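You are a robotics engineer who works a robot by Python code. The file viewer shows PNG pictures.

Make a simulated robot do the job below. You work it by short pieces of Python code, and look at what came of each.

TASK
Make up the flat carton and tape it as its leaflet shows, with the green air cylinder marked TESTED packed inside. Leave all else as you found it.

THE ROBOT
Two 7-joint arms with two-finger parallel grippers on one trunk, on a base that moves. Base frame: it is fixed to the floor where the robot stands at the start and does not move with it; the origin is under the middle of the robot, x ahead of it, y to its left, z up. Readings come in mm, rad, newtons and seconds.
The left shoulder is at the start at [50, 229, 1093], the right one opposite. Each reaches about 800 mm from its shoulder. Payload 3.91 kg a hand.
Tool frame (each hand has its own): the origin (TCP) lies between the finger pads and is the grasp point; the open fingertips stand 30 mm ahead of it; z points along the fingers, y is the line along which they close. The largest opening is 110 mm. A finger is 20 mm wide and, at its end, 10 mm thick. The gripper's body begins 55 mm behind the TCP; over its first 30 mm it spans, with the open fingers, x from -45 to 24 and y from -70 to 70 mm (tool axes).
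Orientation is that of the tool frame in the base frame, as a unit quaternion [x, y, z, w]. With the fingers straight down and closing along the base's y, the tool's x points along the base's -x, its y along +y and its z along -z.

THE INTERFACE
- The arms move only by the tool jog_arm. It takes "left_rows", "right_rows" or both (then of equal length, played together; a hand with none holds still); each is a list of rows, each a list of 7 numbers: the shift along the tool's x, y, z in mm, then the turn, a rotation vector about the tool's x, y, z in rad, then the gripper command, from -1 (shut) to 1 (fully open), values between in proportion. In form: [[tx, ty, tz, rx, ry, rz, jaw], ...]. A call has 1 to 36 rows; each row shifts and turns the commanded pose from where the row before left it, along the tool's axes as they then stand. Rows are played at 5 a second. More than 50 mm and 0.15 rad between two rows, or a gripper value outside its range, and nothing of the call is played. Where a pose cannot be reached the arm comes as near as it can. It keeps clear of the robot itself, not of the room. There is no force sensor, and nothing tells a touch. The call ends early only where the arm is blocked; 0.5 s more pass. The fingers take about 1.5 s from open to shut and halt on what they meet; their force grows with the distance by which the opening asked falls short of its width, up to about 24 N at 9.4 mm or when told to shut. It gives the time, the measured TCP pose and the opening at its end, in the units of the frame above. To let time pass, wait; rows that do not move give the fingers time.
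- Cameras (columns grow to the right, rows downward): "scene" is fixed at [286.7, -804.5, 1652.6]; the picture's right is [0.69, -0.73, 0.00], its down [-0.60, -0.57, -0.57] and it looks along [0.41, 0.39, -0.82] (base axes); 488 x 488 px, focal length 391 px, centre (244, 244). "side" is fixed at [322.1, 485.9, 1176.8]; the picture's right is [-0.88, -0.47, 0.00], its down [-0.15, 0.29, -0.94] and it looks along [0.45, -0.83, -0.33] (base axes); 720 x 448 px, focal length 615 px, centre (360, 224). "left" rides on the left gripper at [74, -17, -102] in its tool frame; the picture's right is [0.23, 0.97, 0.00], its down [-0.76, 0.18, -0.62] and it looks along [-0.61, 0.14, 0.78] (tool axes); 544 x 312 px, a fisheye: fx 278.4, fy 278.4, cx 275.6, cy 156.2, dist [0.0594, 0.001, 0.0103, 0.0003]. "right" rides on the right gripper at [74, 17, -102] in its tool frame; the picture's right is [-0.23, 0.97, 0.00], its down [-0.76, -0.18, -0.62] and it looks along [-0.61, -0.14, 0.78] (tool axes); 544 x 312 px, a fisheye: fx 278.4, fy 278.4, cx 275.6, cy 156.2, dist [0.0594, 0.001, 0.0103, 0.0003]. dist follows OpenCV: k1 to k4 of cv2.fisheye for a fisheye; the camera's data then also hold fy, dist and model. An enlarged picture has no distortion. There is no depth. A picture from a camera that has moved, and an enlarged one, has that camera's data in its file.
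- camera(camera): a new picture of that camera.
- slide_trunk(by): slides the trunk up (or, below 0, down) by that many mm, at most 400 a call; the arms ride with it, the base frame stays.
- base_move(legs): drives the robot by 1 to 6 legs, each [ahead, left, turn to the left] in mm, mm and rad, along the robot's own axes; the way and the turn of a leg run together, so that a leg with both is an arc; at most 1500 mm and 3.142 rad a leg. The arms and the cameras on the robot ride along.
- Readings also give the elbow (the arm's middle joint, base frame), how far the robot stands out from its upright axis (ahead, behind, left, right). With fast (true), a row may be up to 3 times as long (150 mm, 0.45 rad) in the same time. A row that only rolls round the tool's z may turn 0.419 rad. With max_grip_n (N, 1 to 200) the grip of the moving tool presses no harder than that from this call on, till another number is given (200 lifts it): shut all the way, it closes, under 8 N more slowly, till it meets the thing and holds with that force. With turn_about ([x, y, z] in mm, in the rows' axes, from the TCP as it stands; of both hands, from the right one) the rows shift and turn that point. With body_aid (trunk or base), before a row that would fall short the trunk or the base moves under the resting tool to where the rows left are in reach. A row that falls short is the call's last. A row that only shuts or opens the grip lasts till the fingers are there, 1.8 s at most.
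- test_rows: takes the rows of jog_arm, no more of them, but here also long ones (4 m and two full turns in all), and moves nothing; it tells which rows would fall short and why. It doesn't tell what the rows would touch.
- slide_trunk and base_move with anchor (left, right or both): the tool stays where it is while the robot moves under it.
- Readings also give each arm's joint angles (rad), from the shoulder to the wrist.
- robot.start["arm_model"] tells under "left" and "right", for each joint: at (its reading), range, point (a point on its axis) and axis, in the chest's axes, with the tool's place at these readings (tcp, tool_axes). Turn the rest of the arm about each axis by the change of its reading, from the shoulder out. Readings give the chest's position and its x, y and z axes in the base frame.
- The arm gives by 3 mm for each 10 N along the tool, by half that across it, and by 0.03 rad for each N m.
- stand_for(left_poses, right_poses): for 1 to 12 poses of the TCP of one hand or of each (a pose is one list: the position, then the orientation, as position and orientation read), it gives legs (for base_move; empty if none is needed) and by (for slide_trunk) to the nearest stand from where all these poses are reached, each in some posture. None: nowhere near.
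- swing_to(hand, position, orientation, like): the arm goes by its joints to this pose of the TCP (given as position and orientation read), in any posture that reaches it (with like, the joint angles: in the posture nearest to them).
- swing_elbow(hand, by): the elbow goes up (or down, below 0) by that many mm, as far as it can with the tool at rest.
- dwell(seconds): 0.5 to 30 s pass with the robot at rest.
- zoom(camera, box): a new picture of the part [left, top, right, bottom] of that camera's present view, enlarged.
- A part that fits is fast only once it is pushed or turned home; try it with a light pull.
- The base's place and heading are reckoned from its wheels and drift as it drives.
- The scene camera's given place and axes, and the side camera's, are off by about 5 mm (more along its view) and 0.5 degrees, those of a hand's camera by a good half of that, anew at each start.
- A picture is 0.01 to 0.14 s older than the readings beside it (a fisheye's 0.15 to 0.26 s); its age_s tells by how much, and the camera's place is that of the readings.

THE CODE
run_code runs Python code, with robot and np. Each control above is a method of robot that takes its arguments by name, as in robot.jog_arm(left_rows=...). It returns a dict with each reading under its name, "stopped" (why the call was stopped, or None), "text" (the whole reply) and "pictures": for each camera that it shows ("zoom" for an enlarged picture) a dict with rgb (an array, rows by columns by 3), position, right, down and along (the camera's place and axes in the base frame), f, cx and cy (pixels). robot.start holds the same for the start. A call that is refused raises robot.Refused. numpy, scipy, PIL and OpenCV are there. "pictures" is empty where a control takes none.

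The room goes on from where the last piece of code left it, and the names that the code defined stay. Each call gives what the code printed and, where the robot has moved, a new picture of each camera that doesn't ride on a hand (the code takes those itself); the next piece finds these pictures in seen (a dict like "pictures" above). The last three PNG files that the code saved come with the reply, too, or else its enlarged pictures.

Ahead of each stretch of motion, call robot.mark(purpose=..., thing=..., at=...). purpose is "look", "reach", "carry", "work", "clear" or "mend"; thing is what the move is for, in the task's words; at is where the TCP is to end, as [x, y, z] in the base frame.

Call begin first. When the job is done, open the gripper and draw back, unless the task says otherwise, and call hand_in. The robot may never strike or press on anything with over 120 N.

Request:
begin()

```text
The code runs in /workdir/runs/start0.
clock: 0.0
left_position: [465.5, -13.9, 1025.3]
left_orientation: [0.0, 1.0, 0.0, 0.0]
left_finger_gap: 110.0
left_joint angles: [1.895, 0.164, -1.623, 1.377, -1.258, 1.634, -1.927]
left_elbow: [342.1, 259.1, 1192.4]
right_position: [303.1, -371.9, 1023.8]
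right_orientation: [0.0, 1.0, 0.0, 0.0]
right_finger_gap: 109.9
right_joint angles: [0.831, 1.473, -0.337, 2.189, -1.323, 2.011, -2.414]
right_elbow: [88.7, -536.0, 1082.7]
trunk travel left (down, up): [-313.0, 190.0]
robot x, y, heading: [-3.6, -2.9, 0.001]
stands out: [511.0, 295.0, 319.0, 602.0]
chest position: [-1.1, -0.7, 1092.8]
chest axes: [[1.0, 0.0, 0.0], [0.0, 1.0, 0.0], [0.0, 0.0, 1.0]]
at 0 s; pictures: scene, side
```

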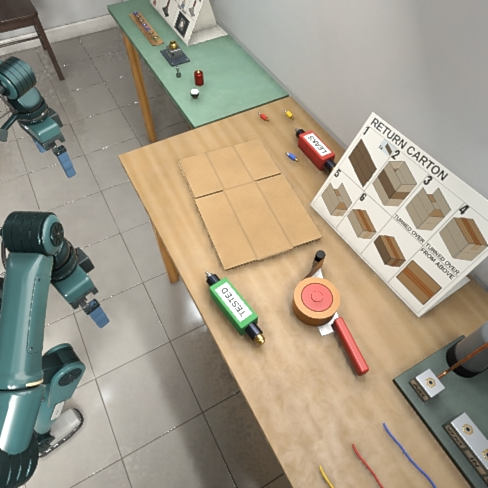

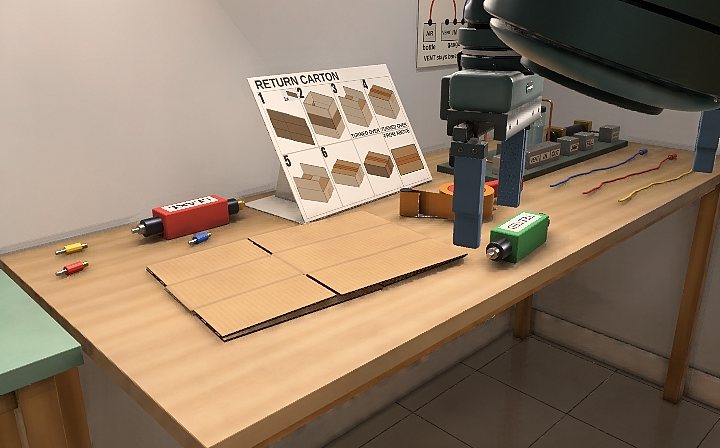

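```python
from PIL import Image
import json
print(robot.start.keys())
print({k:v for k,v in robot.start.items() if k not in ('pictures',)})
def save(p,name,scale=1):
    im=Image.fromarray(p['rgb'])
    if scale!=1: im=im.resize((int(im.width*scale),int(im.height*scale)),Image.LANCZOS)
    im.save(name)
r=robot.zoom(camera='scene',box=[305,105,488,325]); print(r['text']); save(r['pictures']['zoom'],'z1.png')
r=robot.zoom(camera='side',box=[240,55,440,230]); save(r['pictures']['zoom'],'z2.png'); print(r['pictures']['zoom']['rgb'].shape)
```

```text
dict_keys(['stopped', 'text', 'clock', 'left_position', 'left_orientation', 'left_finger_gap', 'left_joint angles', 'left_elbow', 'right_position', 'right_orientation', 'right_finger_gap', 'right_joint angles', 'right_elbow', 'trunk travel left (down, up)', 'robot x, y, heading', 'stands out', 'chest position', 'chest axes', 'pictures', 'arm_model'])
{'stopped': None, 'text': 'clock: 0.0\nleft_position: [465.5, -13.9, 1025.3]\nleft_orientation: [0.0, 1.0, 0.0, 0.0]\nleft_finger_gap: 110.0\nleft_joint angles: [1.895, 0.164, -1.623, 1.377, -1.258, 1.634, -1.927]\nleft_elbow: [342.1, 259.1, 1192.4]\nright_position: [303.1, -371.9, 1023.8]\nright_orientation: [0.0, 1.0, 0.0, 0.0]\nright_finger_gap: 109.9\nright_joint angles: [0.831, 1.473, -0.337, 2.189, -1.323, 2.011, -2.414]\nright_elbow: [88.7, -536.0, 1082.7]\ntrunk travel left (down, up): [-313.0, 190.0]\nrobot x, y, heading: [-3.6, -2.9, 0.001]\nstands out: [511.0, 295.0, 319.0, 602.0]\nchest position: [-1.1, -0.7, 1092.8]\nchest axes: [[1.0, 0.0, 0.0], [0.0, 1.0, 0.0], [0.0, 0.0, 1.0]]', 'clock': 0.0, 'left_position': [465.5, -13.9, 1025.3], 'left_orientation': [0.0, 1.0, 0.0, 0.0], 'left_finger_gap': 110.0, 'left_joint angles': [1.895, 0.164, -1.623, 1.377, -1.258, 1.634,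 -1.927], 'left_elbow': [342.1, 259.1, 1192.4], 'right_position': [303.1, -371.9, 1023.8], 'right_orientation': [0.0, 1.0, 0.0, 0.0], 'right_finger_gap': 109.9, 'right_joint angles': [0.831, 1.473, -0.337, 2.189, -1.323, 2.011, -2.414], 'right_elbow': [88.7, -536.0, 1082.7], 'trunk travel left (down, up)': [-313.0, 190.0], 'robot x, y, heading': [-3.6, -2.9, 0.001], 'stands out': [511.0, 295.0, 319.0, 602.0], 'chest position': [-1.1, -0.7, 1092.8], 'chest axes': [[1.0, 0.0, 0.0], [0.0, 1.0, 0.0], [0.0, 0.0, 1.0]], 'arm_model': {'left': {'at': [1.89473, 0.16406, -1.62228, 1.37637, -1.25768, 1.63433, -1.92702], 'range': [[-1.15192, 2.96706], [-0.40143, 2.56563], [-2.56563, 2.56563], [0.03491, 2.51327], [-2.86234, 2.86234], [-2.00713, 2.00713], [-3.00197, 3.00197]], 'point': [[50.0, 164.6, 0.0], [50.0, 229.0, 0.0], [137.0, 244.2, 29.2], [343.4, 259.9, 97.4], [394.5, 177.2, 109.7], [465.6, -13.6, 122.7], [465.6, -13.6, 67.7]], 'axis': [[0.0, -1.0, 0.0], [-0.3183, 0.0, 0.948], [-0.9353, -0.1634, -0.314], [0.3099, 0.0508, -0.9494], [-0.3486, 0.9351, -0.0637], [0.937, 0.3493, 0.0], [-0.0001, 0.0002, 1.0]], 'slides': [False, False, False, False, False, False, False], 'tcp': [465.6, -13.6, -67.3], 'tool_axes': [[-1.0, -0.0006, -0.0001], [-0.0006, 1.0, -0.0002], [0.0001, -0.0002, -1.0]]}, 'right': {'at': [0.83008, 1.47341, -0.3365, 2.18812, -1.32383, 2.00992, -2.41344], 'range': [[-1.15192, 2.96706], [-0.40143, 2.56563], [-2.56563, 2.56563], [0.03491, 2.51327], [-2.86234, 2.86234], [-2.00713, 2.00713], [-3.00197, 3.00197]], 'point': [[50.0, -164.6, 0.0], [50.0, -229.0, 0.0], [56.7, -321.6, -6.1], [89.8, -536.9, -10.8], [166.0, -494.9, 34.4], [303.9, -372.0, 121.1], [303.9, -372.0, 66.1]], 'axis': [[0.0, -1.0, 0.0], [-0.6748, 0.0, -0.738], [0.0718, -0.9953, -0.0656], [-0.4705, -0.0918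, 0.8776], [0.6756, 0.6024, 0.4252], [-0.6655, 0.7464, -0.0001], [0.0, -0.0001, -1.0]], 'slides': [False, False, False, False, False, False, False], 'tcp': [303.9, -372.1, -68.9], 'tool_axes': [[-1.0, 0.0001, 0.0], [0.0001, 1.0, -0.0001], [0.0, -0.0001, -1.0]]}}}
2.22 times; it has an f, cx and cy of its own
(448, 720, 3)
at 0 s; pictures: z1.png, z2.png
```

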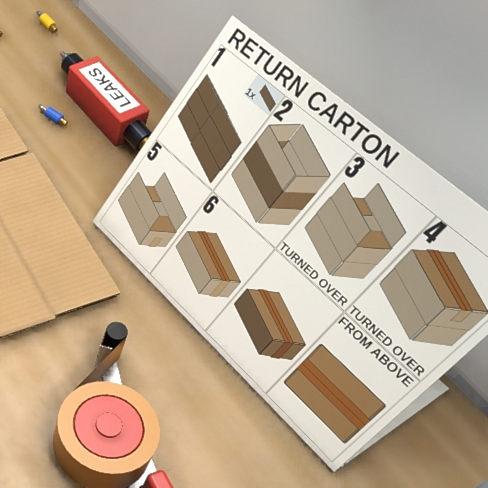

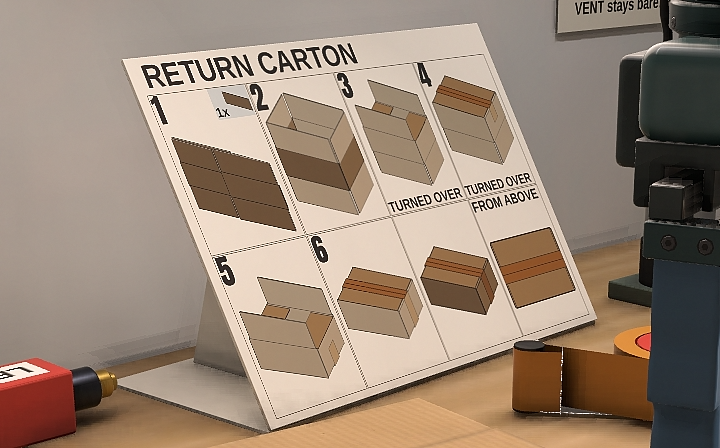

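```python
import cv2
def Z(cam,box,name,scale=2):
    r=robot.zoom(camera=cam,box=box); p=r['pictures']['zoom']; save(p,name,scale); return p
Z('side',[255,80,345,150],'z1.png',1.6)
Z('side',[330,70,420,140],'z2.png',1.6)
Z('side',[275,145,435,225],'z3.png',1.6)
```

```text
at 0 s; pictures: z1.png, z2.png, z3.png
```

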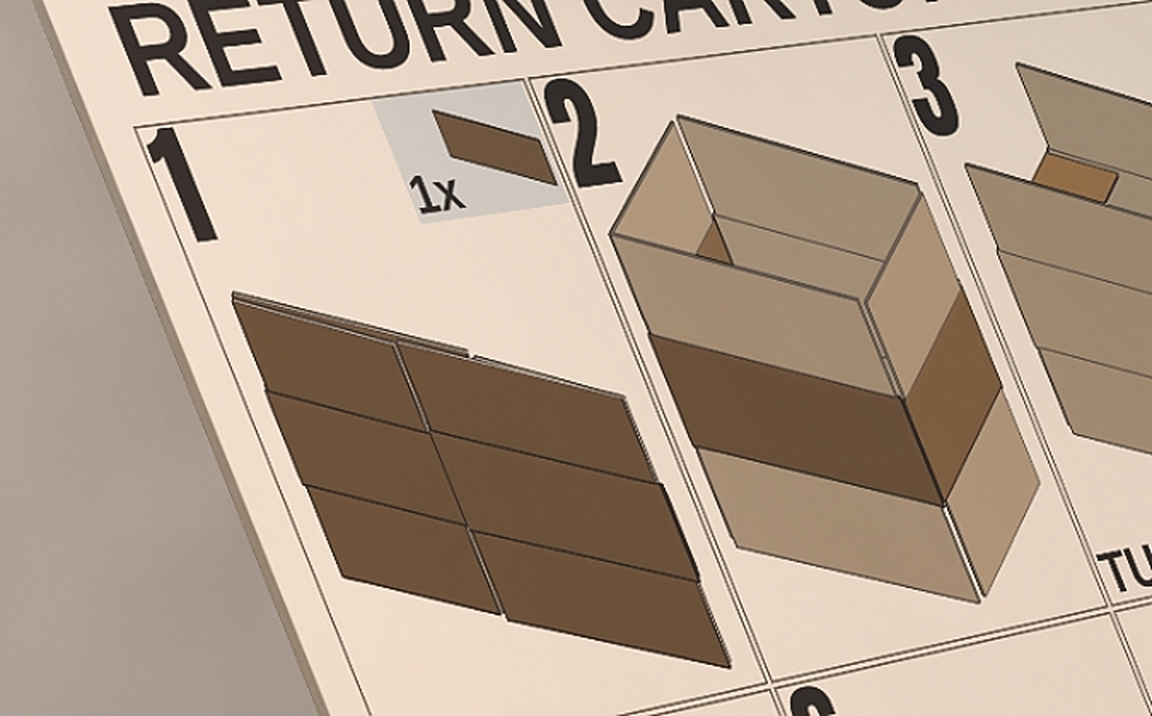

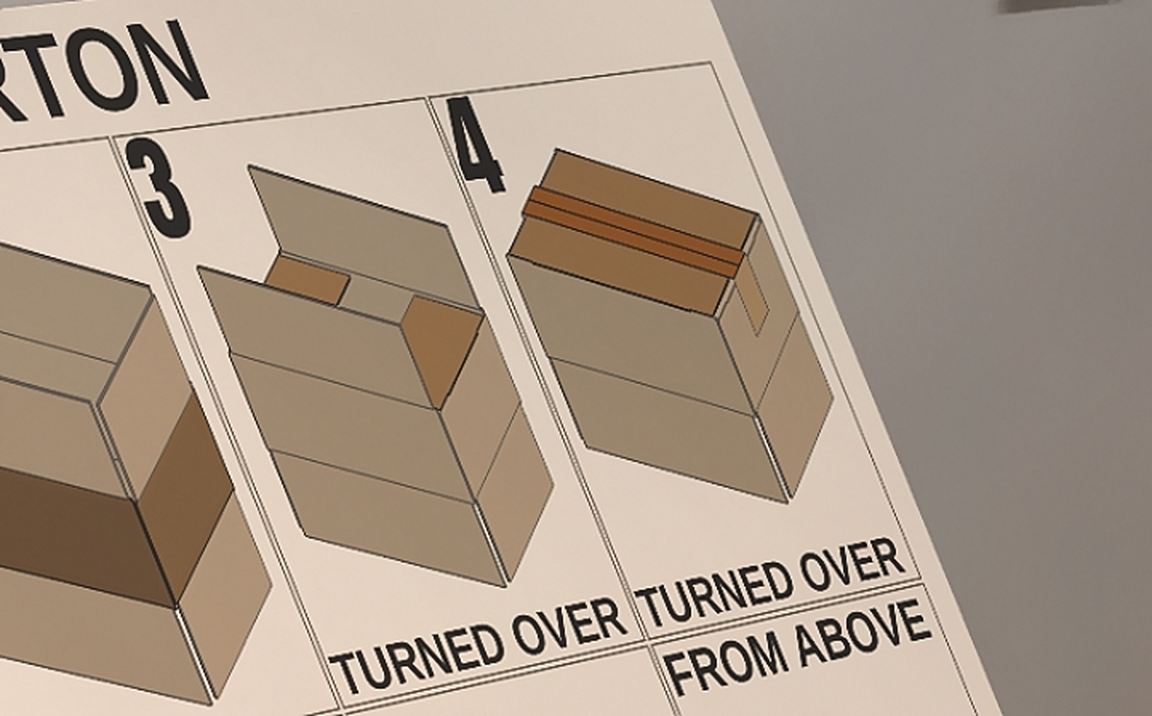

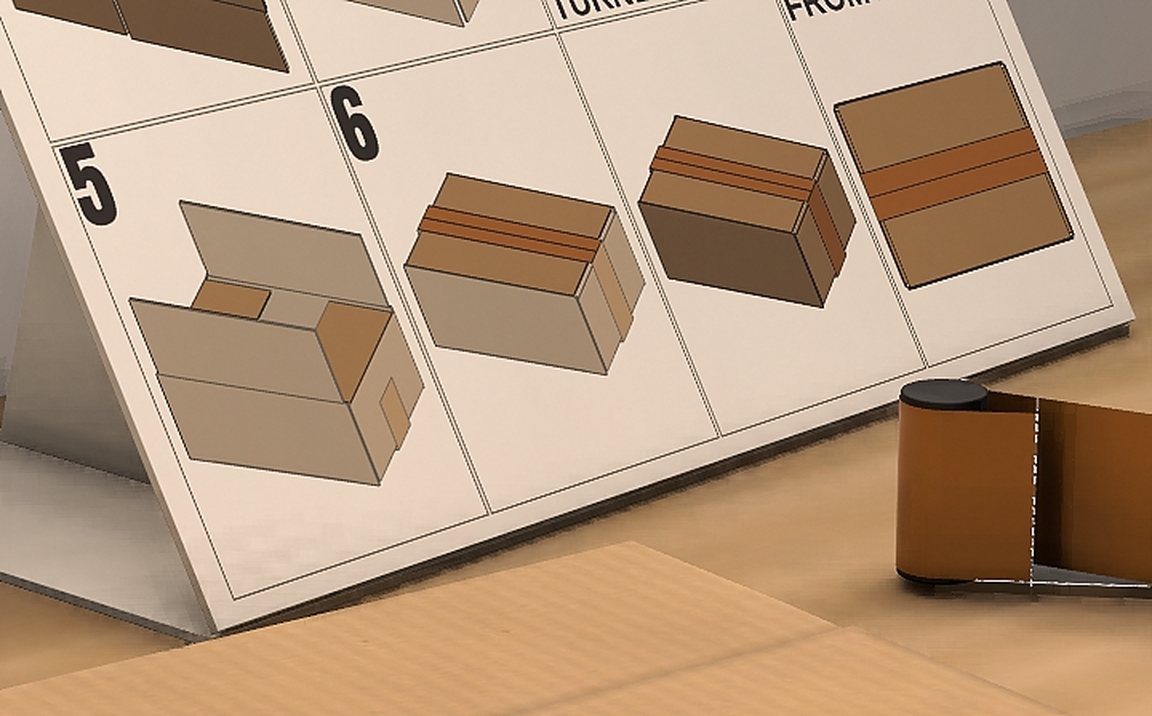

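```python
Z('scene',[335,120,425,210],'z1.png',2)
Z('scene',[400,175,488,263],'z2.png',2)
Z('scene',[315,180,445,310],'z3.png',2)
```

```text
at 0 s; pictures: z1.png, z2.png, z3.png
```

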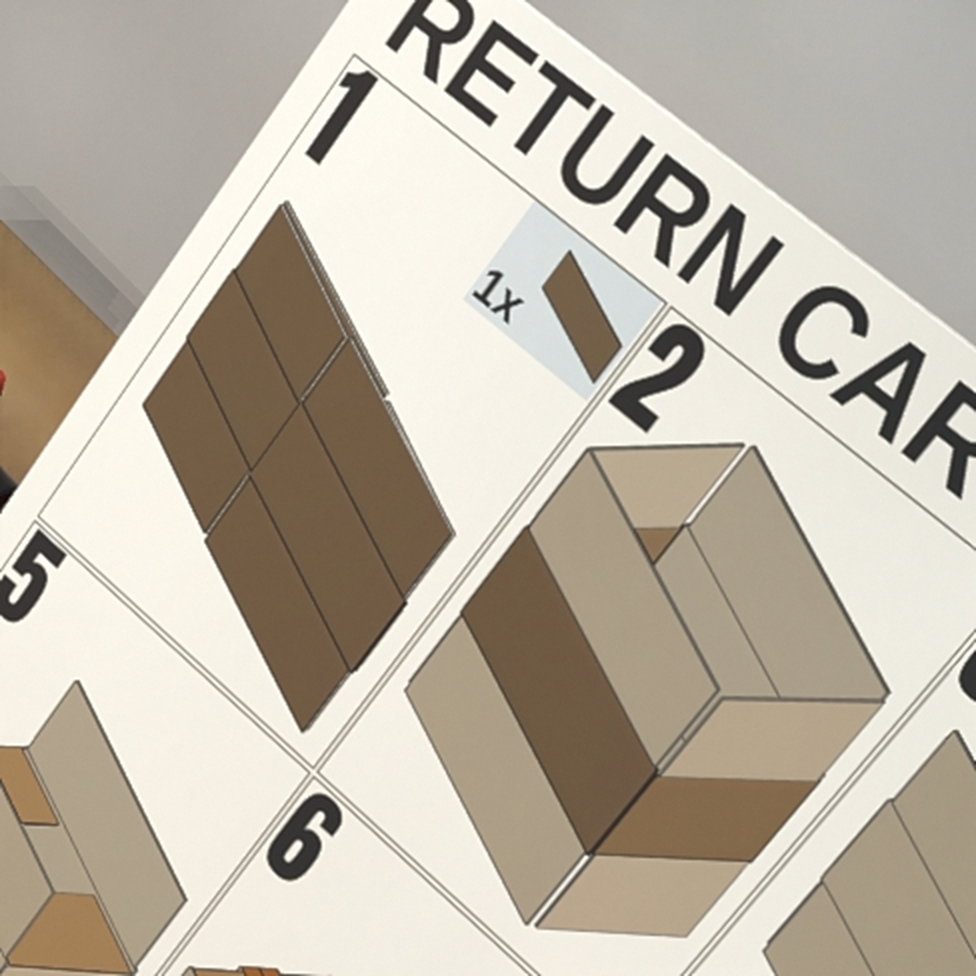

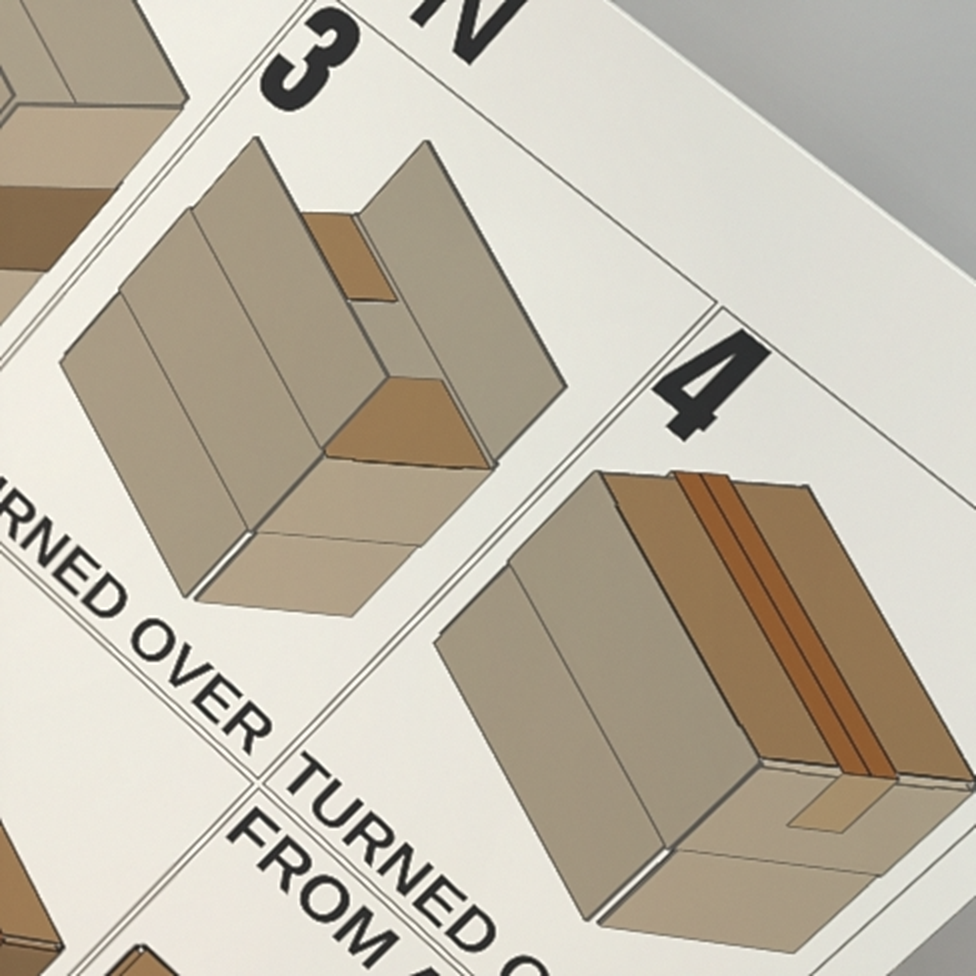

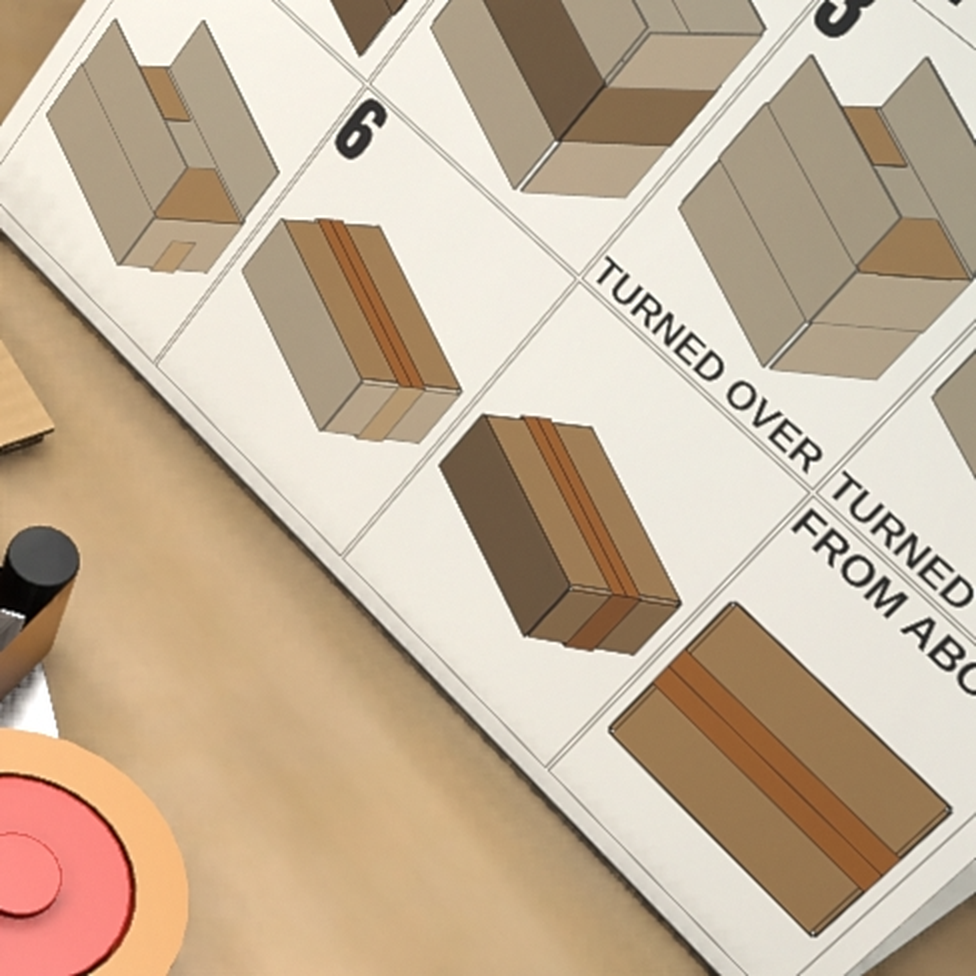

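```python
Z('scene',[170,125,330,285],'z1.png',2)
Z('scene',[265,240,405,380],'z2.png',2)
Z('side',[135,195,480,365],'z3.png',2)
```

```text
at 0 s; pictures: z1.png, z2.png, z3.png
```

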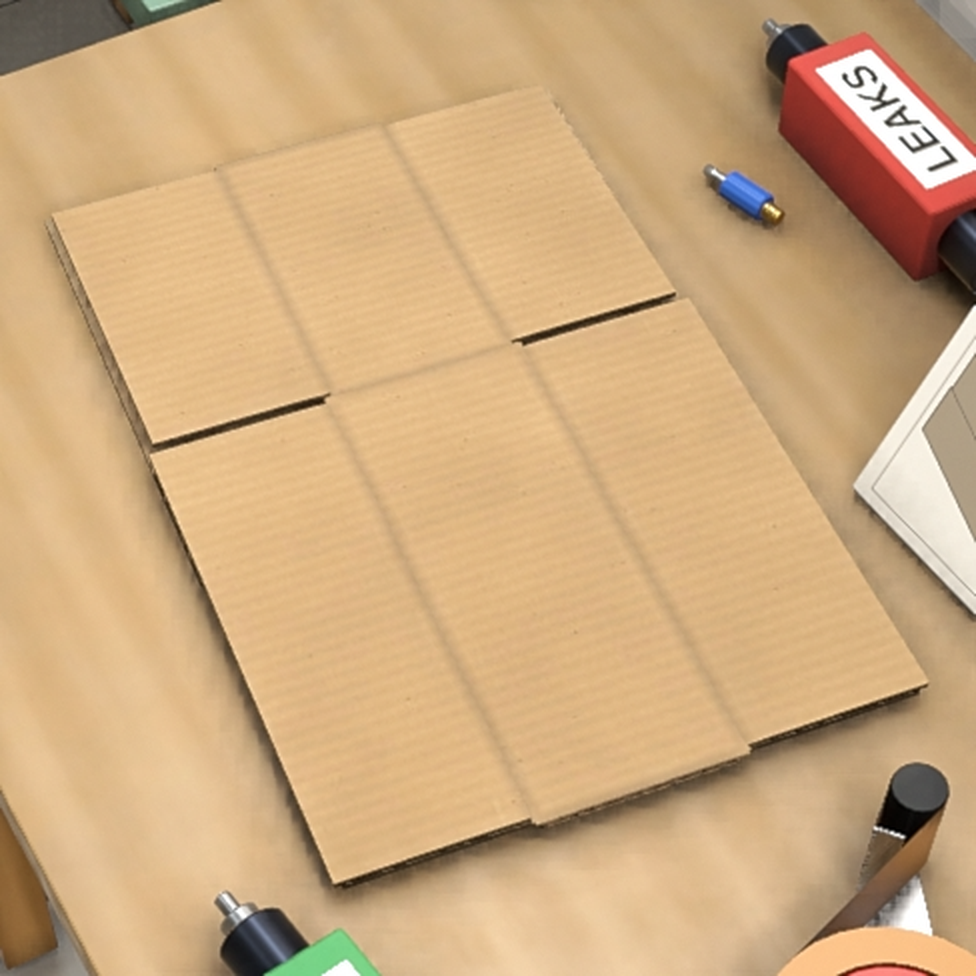

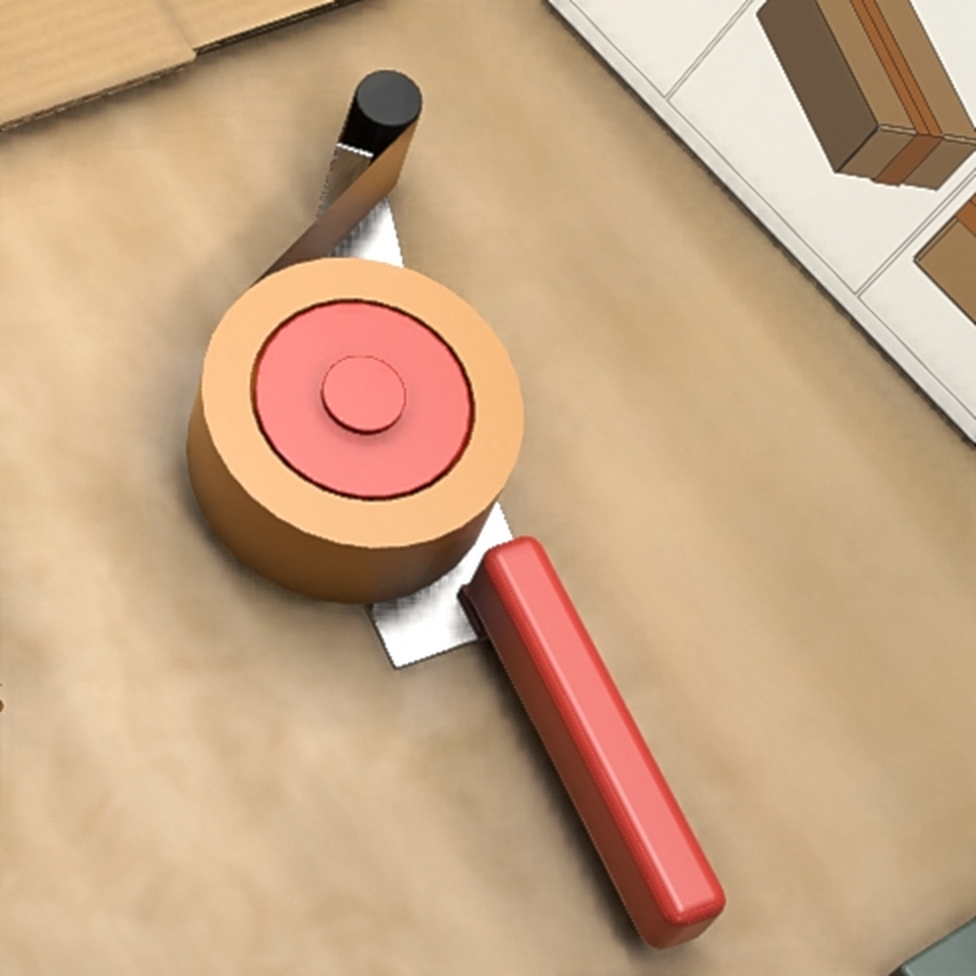

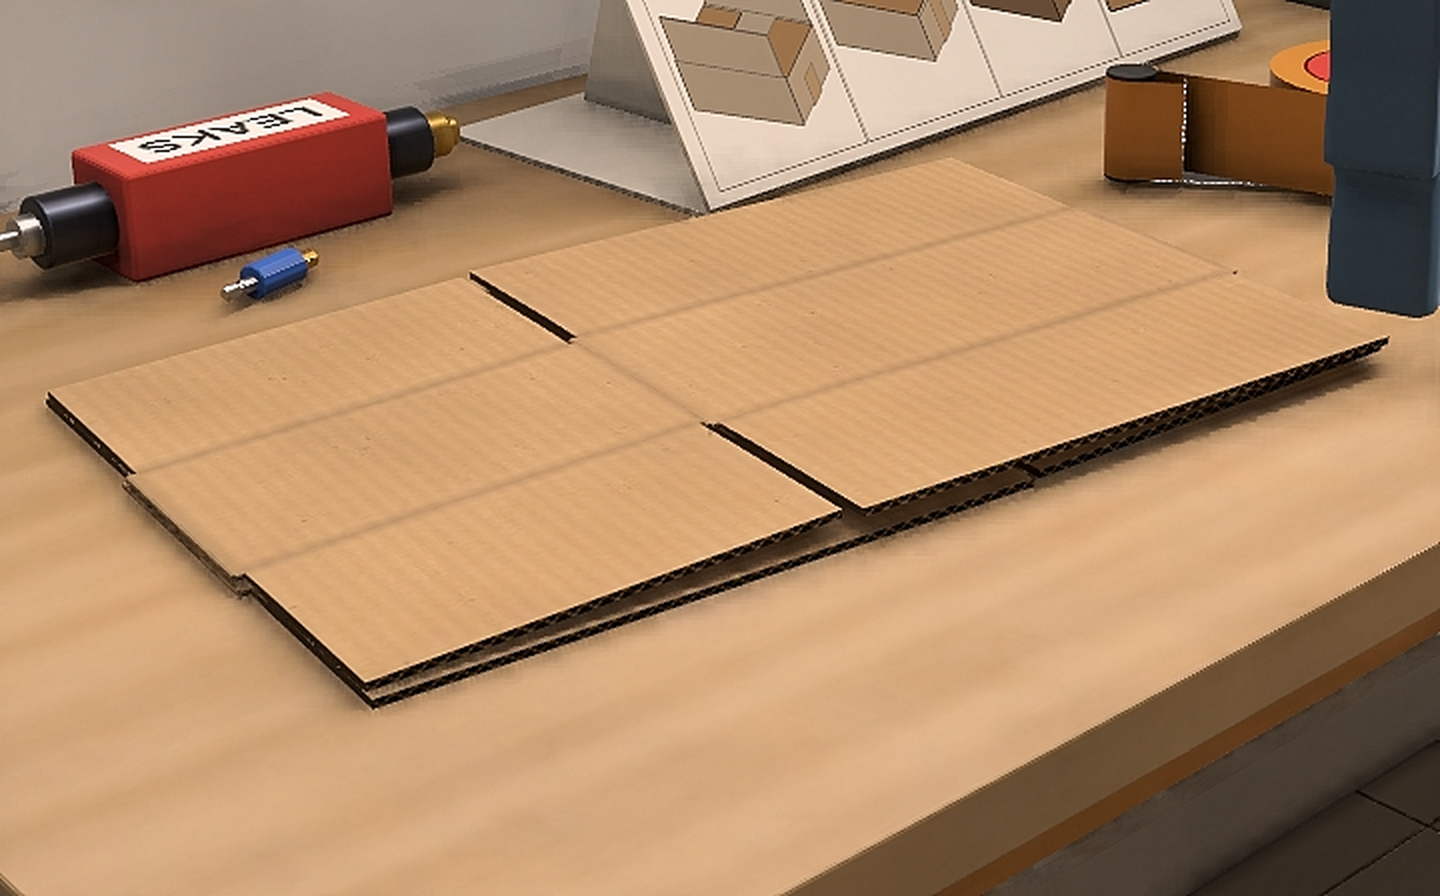

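```python
from scipy.spatial.transform import Rotation as Rot
def cam(name):
    r=robot.camera(camera=name); return r['pictures'][name]
def ray(p,u,v):
    if p.get('model') and 'fish' in str(p.get('model')):
        K=np.array([[p['f'],0,p['cx']],[0,p.get('fy',p['f']),p['cy']],[0,0,1.]])
        x,y=cv2.fisheye.undistortPoints(np.array([[[u,v]]],float),K,np.array(p['dist'],float))[0,0]
    else:
        x=(u-p['cx'])/p['f']; y=(v-p['cy'])/p['f']
    d=x*np.array(p['right'])+y*np.array(p['down'])+np.array(p['along'])
    return np.array(p['position'],float),d/np.linalg.norm(d)
def proj(p,X):
    X=np.atleast_2d(np.array(X,float))-np.array(p['position'])
    c=np.stack([X@np.array(p['right']),X@np.array(p['down']),X@np.array(p['along'])],1)
    if p.get('model') and 'fish' in str(p.get('model')):
        r=np.hypot(c[:,0],c[:,1]); th=np.arctan2(r,c[:,2]); k=p['dist']
        td=th*(1+k[0]*th**2+k[1]*th**4+k[2]*th**6+k[3]*th**8); s=td/np.maximum(r,1e-9)
        return np.stack([p['cx']+p['f']*c[:,0]*s,p['cy']+p['f']*c[:,1]*s],1)
    return np.stack([p['cx']+p['f']*c[:,0]/c[:,2],p['cy']+p['f']*c[:,1]/c[:,2]],1)
def onz(p,u,v,z):
    o,d=ray(p,u,v); return o+d*(z-o[2])/d[2]
def tri(*obs):
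    A=np.zeros((3,3));b=np.zeros(3);R=[]
    for p,u,v in obs:
        o,d=ray(p,u,v);M=np.eye(3)-np.outer(d,d);A+=M;b+=M@o;R.append((o,d))
    X=np.linalg.solve(A,b)
    return X,[float(np.linalg.norm(np.cross(X-o,d))) for o,d in R]
np.set_printoptions(precision=1,suppress=True,linewidth=150)
S0=cam('scene');D0=cam('side');L0=cam('left');R0=cam('right')
for p in (S0,D0,L0,R0): print({k:(np.round(v,4).tolist() if k not in('model',) else v) for k,v in p.items() if k!='rgb'})
save(L0,'z1.png',2);save(R0,'z2.png',2)
```

```text
{'position': [286.7, -804.5, 1652.6], 'right': [0.6882, -0.7255, 0.0], 'down': [-0.5979, -0.5673, -0.5663], 'along': [0.4108, 0.3897, -0.8242], 'f': 390.8, 'cx': 244.0, 'cy': 244.0, 'age_s': 0.051}
{'position': [322.1, 485.9, 1176.8], 'right': [-0.8806, -0.4738, 0.0], 'down': [-0.155, 0.2881, -0.945], 'along': [0.4478, -0.8321, -0.3272], 'f': 615.4, 'cx': 360.0, 'cy': 224.0, 'age_s': 0.039}
{'position': [391.5, -30.7, 1129.1], 'right': [-0.2287, 0.9735, -0.0007], 'down': [0.761, 0.1793, 0.6234], 'along': [0.6071, 0.1421, -0.7818], 'f': 278.4, 'cx': 275.6, 'cy': 156.2, 'fy': 278.4, 'dist': [0.0594, 0.001, 0.0103, 0.0003], 'model': 'fisheye', 'age_s': 0.241}
{'position': [230.9, -354.4, 1127.0], 'right': [0.2255, 0.9742, 0.0002], 'down': [0.7616, -0.1764, 0.6236], 'along': [0.6075, -0.1404, -0.7817], 'f': 278.4, 'cx': 275.6, 'cy': 156.2, 'fy': 278.4, 'dist': [0.0594, 0.001, 0.0103, 0.0003], 'model': 'fisheye', 'age_s': 0.18}
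at 0 s; pictures: z1.png, z2.png
```

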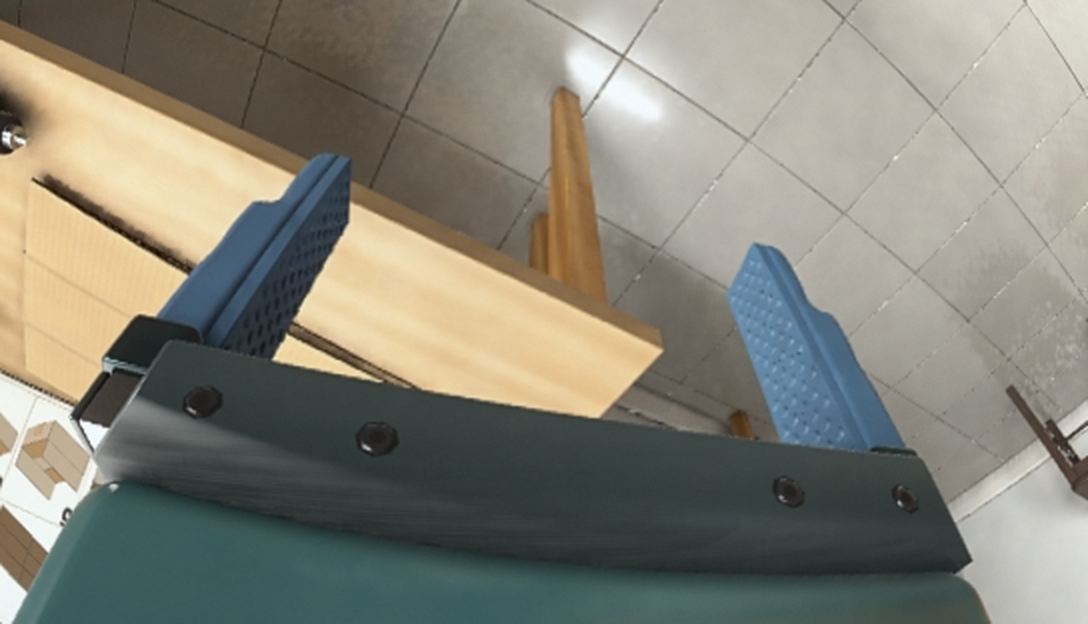

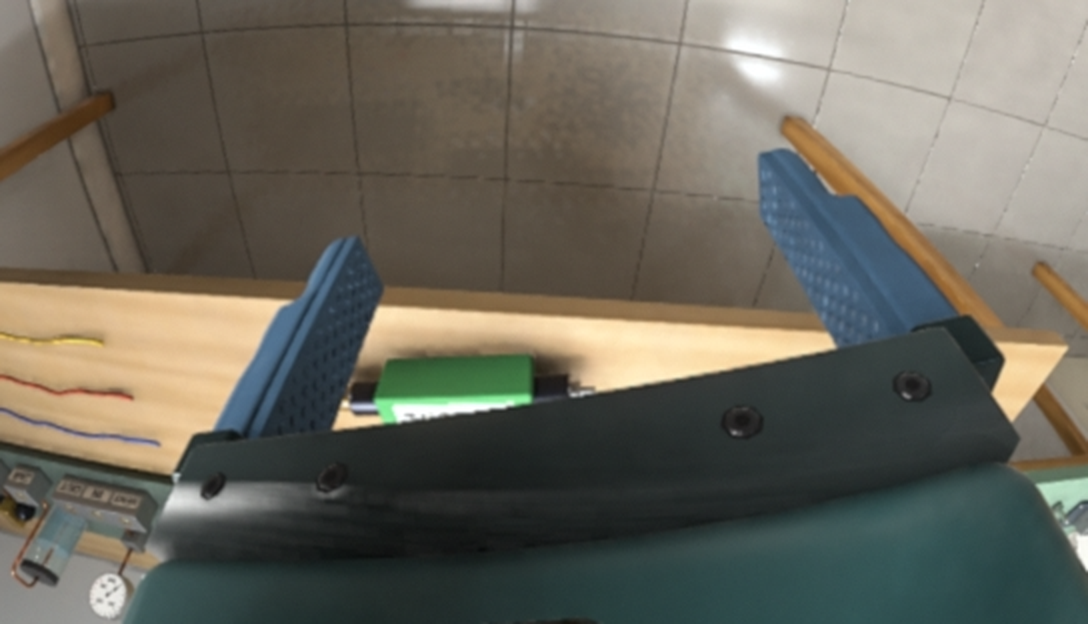

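```python
def ZZ(cam_,box,name=None,scale=2):
    r=robot.zoom(camera=cam_,box=box); p=dict(r['pictures']['zoom'])
    if name: save(p,name,scale)
    q=dict(p); q['f']=p['f']*scale; q['cx']=p['cx']*scale; q['cy']=p['cy']*scale; q['scale']=scale
    return q
a=ZZ('scene',[170,125,330,285]); b=ZZ('side',[135,195,480,365])
print({k:v for k,v in a.items() if k!='rgb'}); print({k:v for k,v in b.items() if k!='rgb'})
pts={'nearLeft':((52,215),(367,682)),'farLeft':((545,87),(48,393)),'nearRight':((335,882),(1388,339)),'farRight':((927,684),(947,158)),
'slotNearS':((153,443),(842,511)),'slotNearL':((151,455),(864,508)),'slotFarL':((689,298),(473,271)),'slotFarInner':((514,341),(573,341)),'slotNearInner':((328,395),(706,423)),
'leftNearCrease':((217,170),(238,575)),'leftFarCrease':((384,125),(128,476)),'rightNearCrease':((534,823),(1236,271))}
P={}
for k,(s,d) in pts.items():
    X,e=tri((a,*s),(b,*d)); P[k]=X; print(k,X,np.round(e,1))
```

```text
{'position': array([ 286.7, -804.5, 1652.6]), 'right': array([ 0.7, -0.7,  0. ]), 'down': array([-0.6, -0.6, -0.6]), 'along': array([ 0.4,  0.4, -0.8]), 'f': 2383.8, 'cx': 451.4, 'cy': 725.8, 'age_s': 0.051, 'scale': 2}
{'position': array([ 322.1,  485.9, 1176.8]), 'right': array([-0.9, -0.5,  0. ]), 'down': array([-0.2,  0.3, -0.9]), 'along': array([ 0.4, -0.8, -0.3]), 'f': 2568.8, 'cx': 939.2, 'cy': 214.2, 'age_s': 0.039, 'scale': 2}
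nearLeft [800.3 -33.9 793.5] [3.7 3.7]
farLeft [1050.5 -148.7  792.3] [1. 1.]
nearRight [ 615.5 -422.8  802.1] [4.7 4.7]
farRight [ 869.4 -538.6  803. ] [0.2 0.2]
slotNearS [ 727.2 -190.5  800.7] [4.2 4.2]
slotNearL [ 721.4 -195.4  801. ] [4.2 4.2]
slotFarL [ 975.3 -312.1  802.2] [1.6 1.6]
slotFarInner [ 893.7 -269.4  801.8] [2.5 2.5]
slotNearInner [ 806.  -228.8  801.3] [3.3 3.3]
leftNearCrease [883.2 -69.4 792.5] [2.6 2.6]
leftFarCrease [ 968.8 -107.7  792.7] [1.5 1.5]
rightNearCrease [ 694.5 -463.2  802.9] [3.3 3.3]
at 0 s; pictures: 017_zoom.png, 018_zoom.png
```

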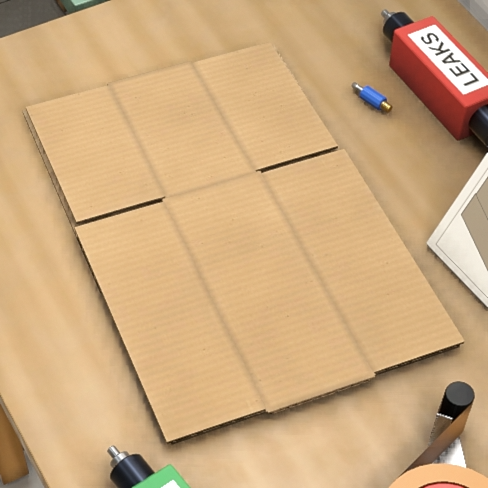

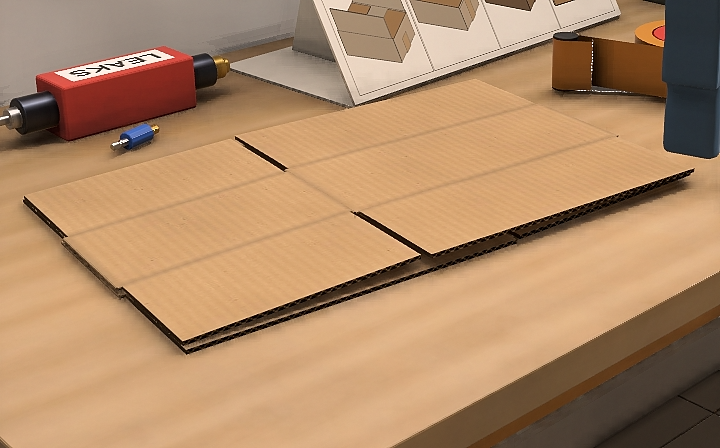

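```python
c1=ZZ('scene',[190,260,290,360],'z1.png')
c2=ZZ('side',[390,160,570,280],'z2.png')
c3=ZZ('scene',[100,80,320,300],'z3.png')
```

```text
at 0 s; pictures: z1.png, z2.png, z3.png
```

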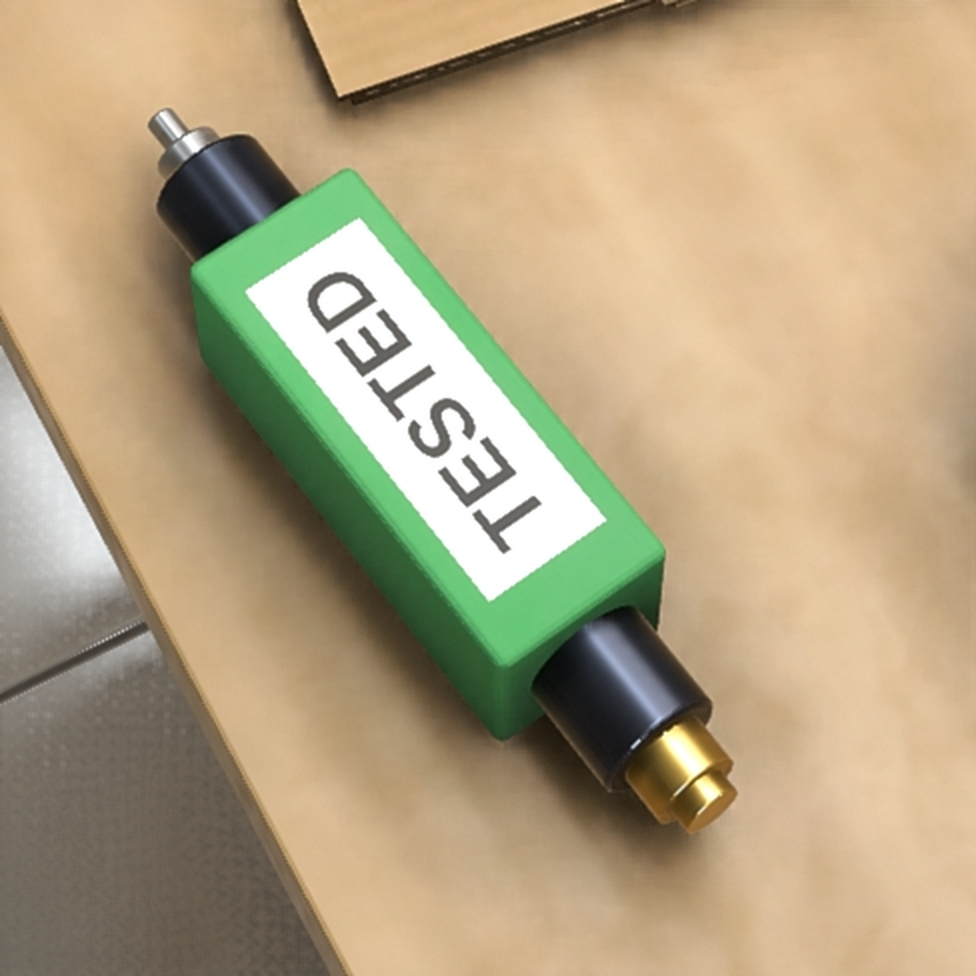

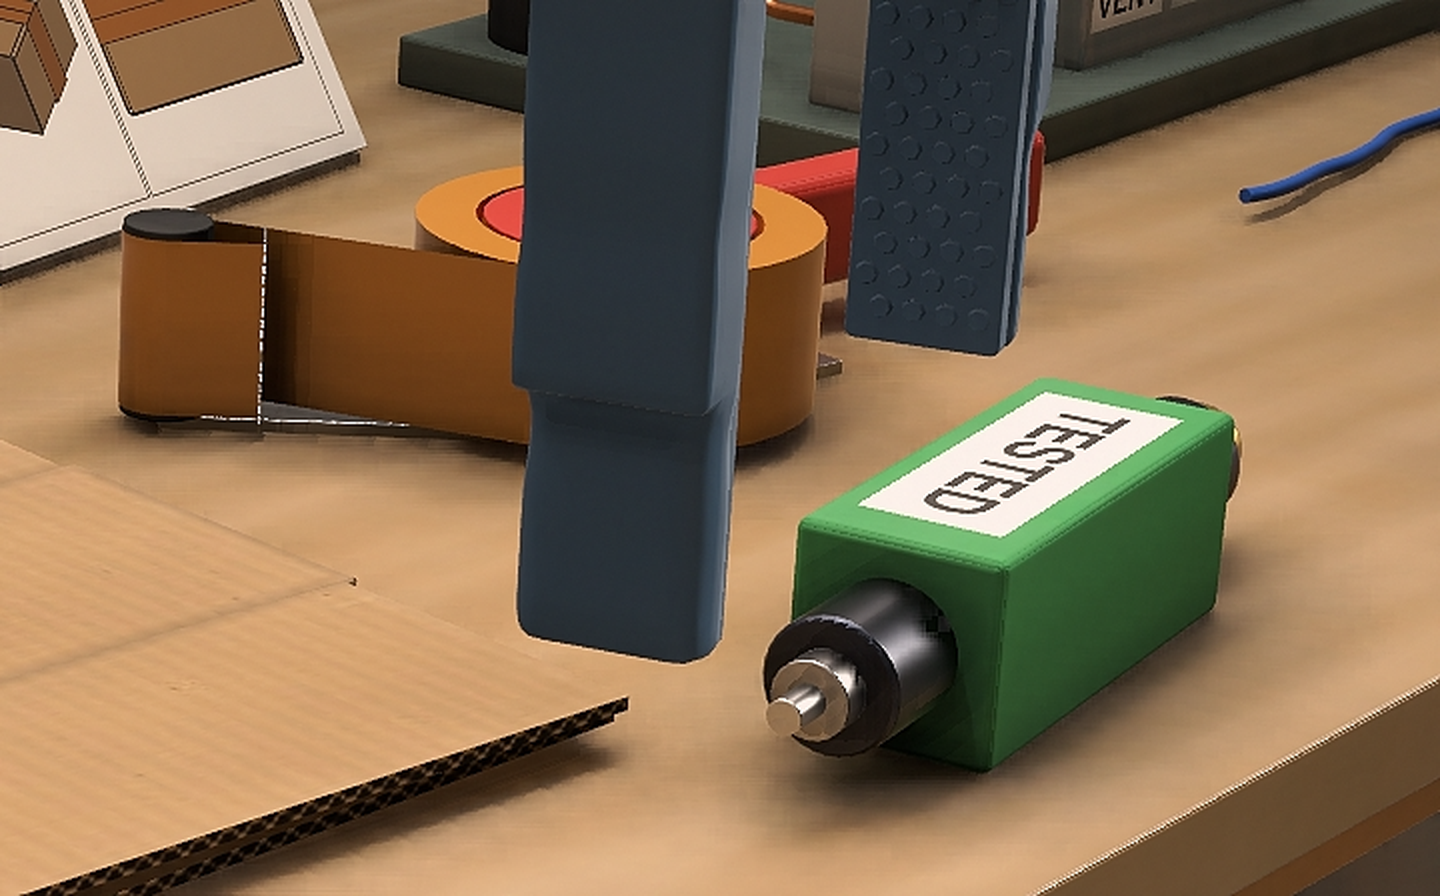

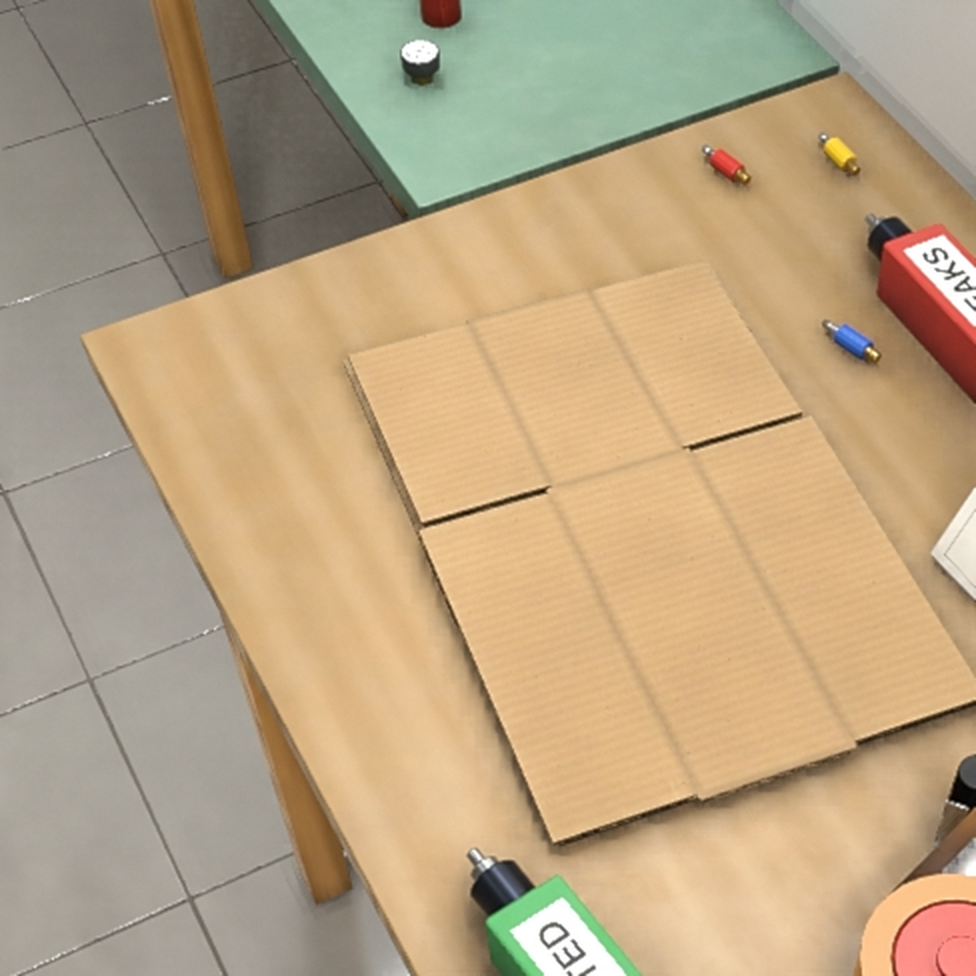

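```python
import time
f1=ZZ('scene',[25,115,105,195],'z1.png')
f2=ZZ('scene',[55,265,135,345],'z2.png')
f3=ZZ('side',[0,180,430,448],'z3.png')
```

```text
at 0 s; pictures: z1.png, z2.png, z3.png
```

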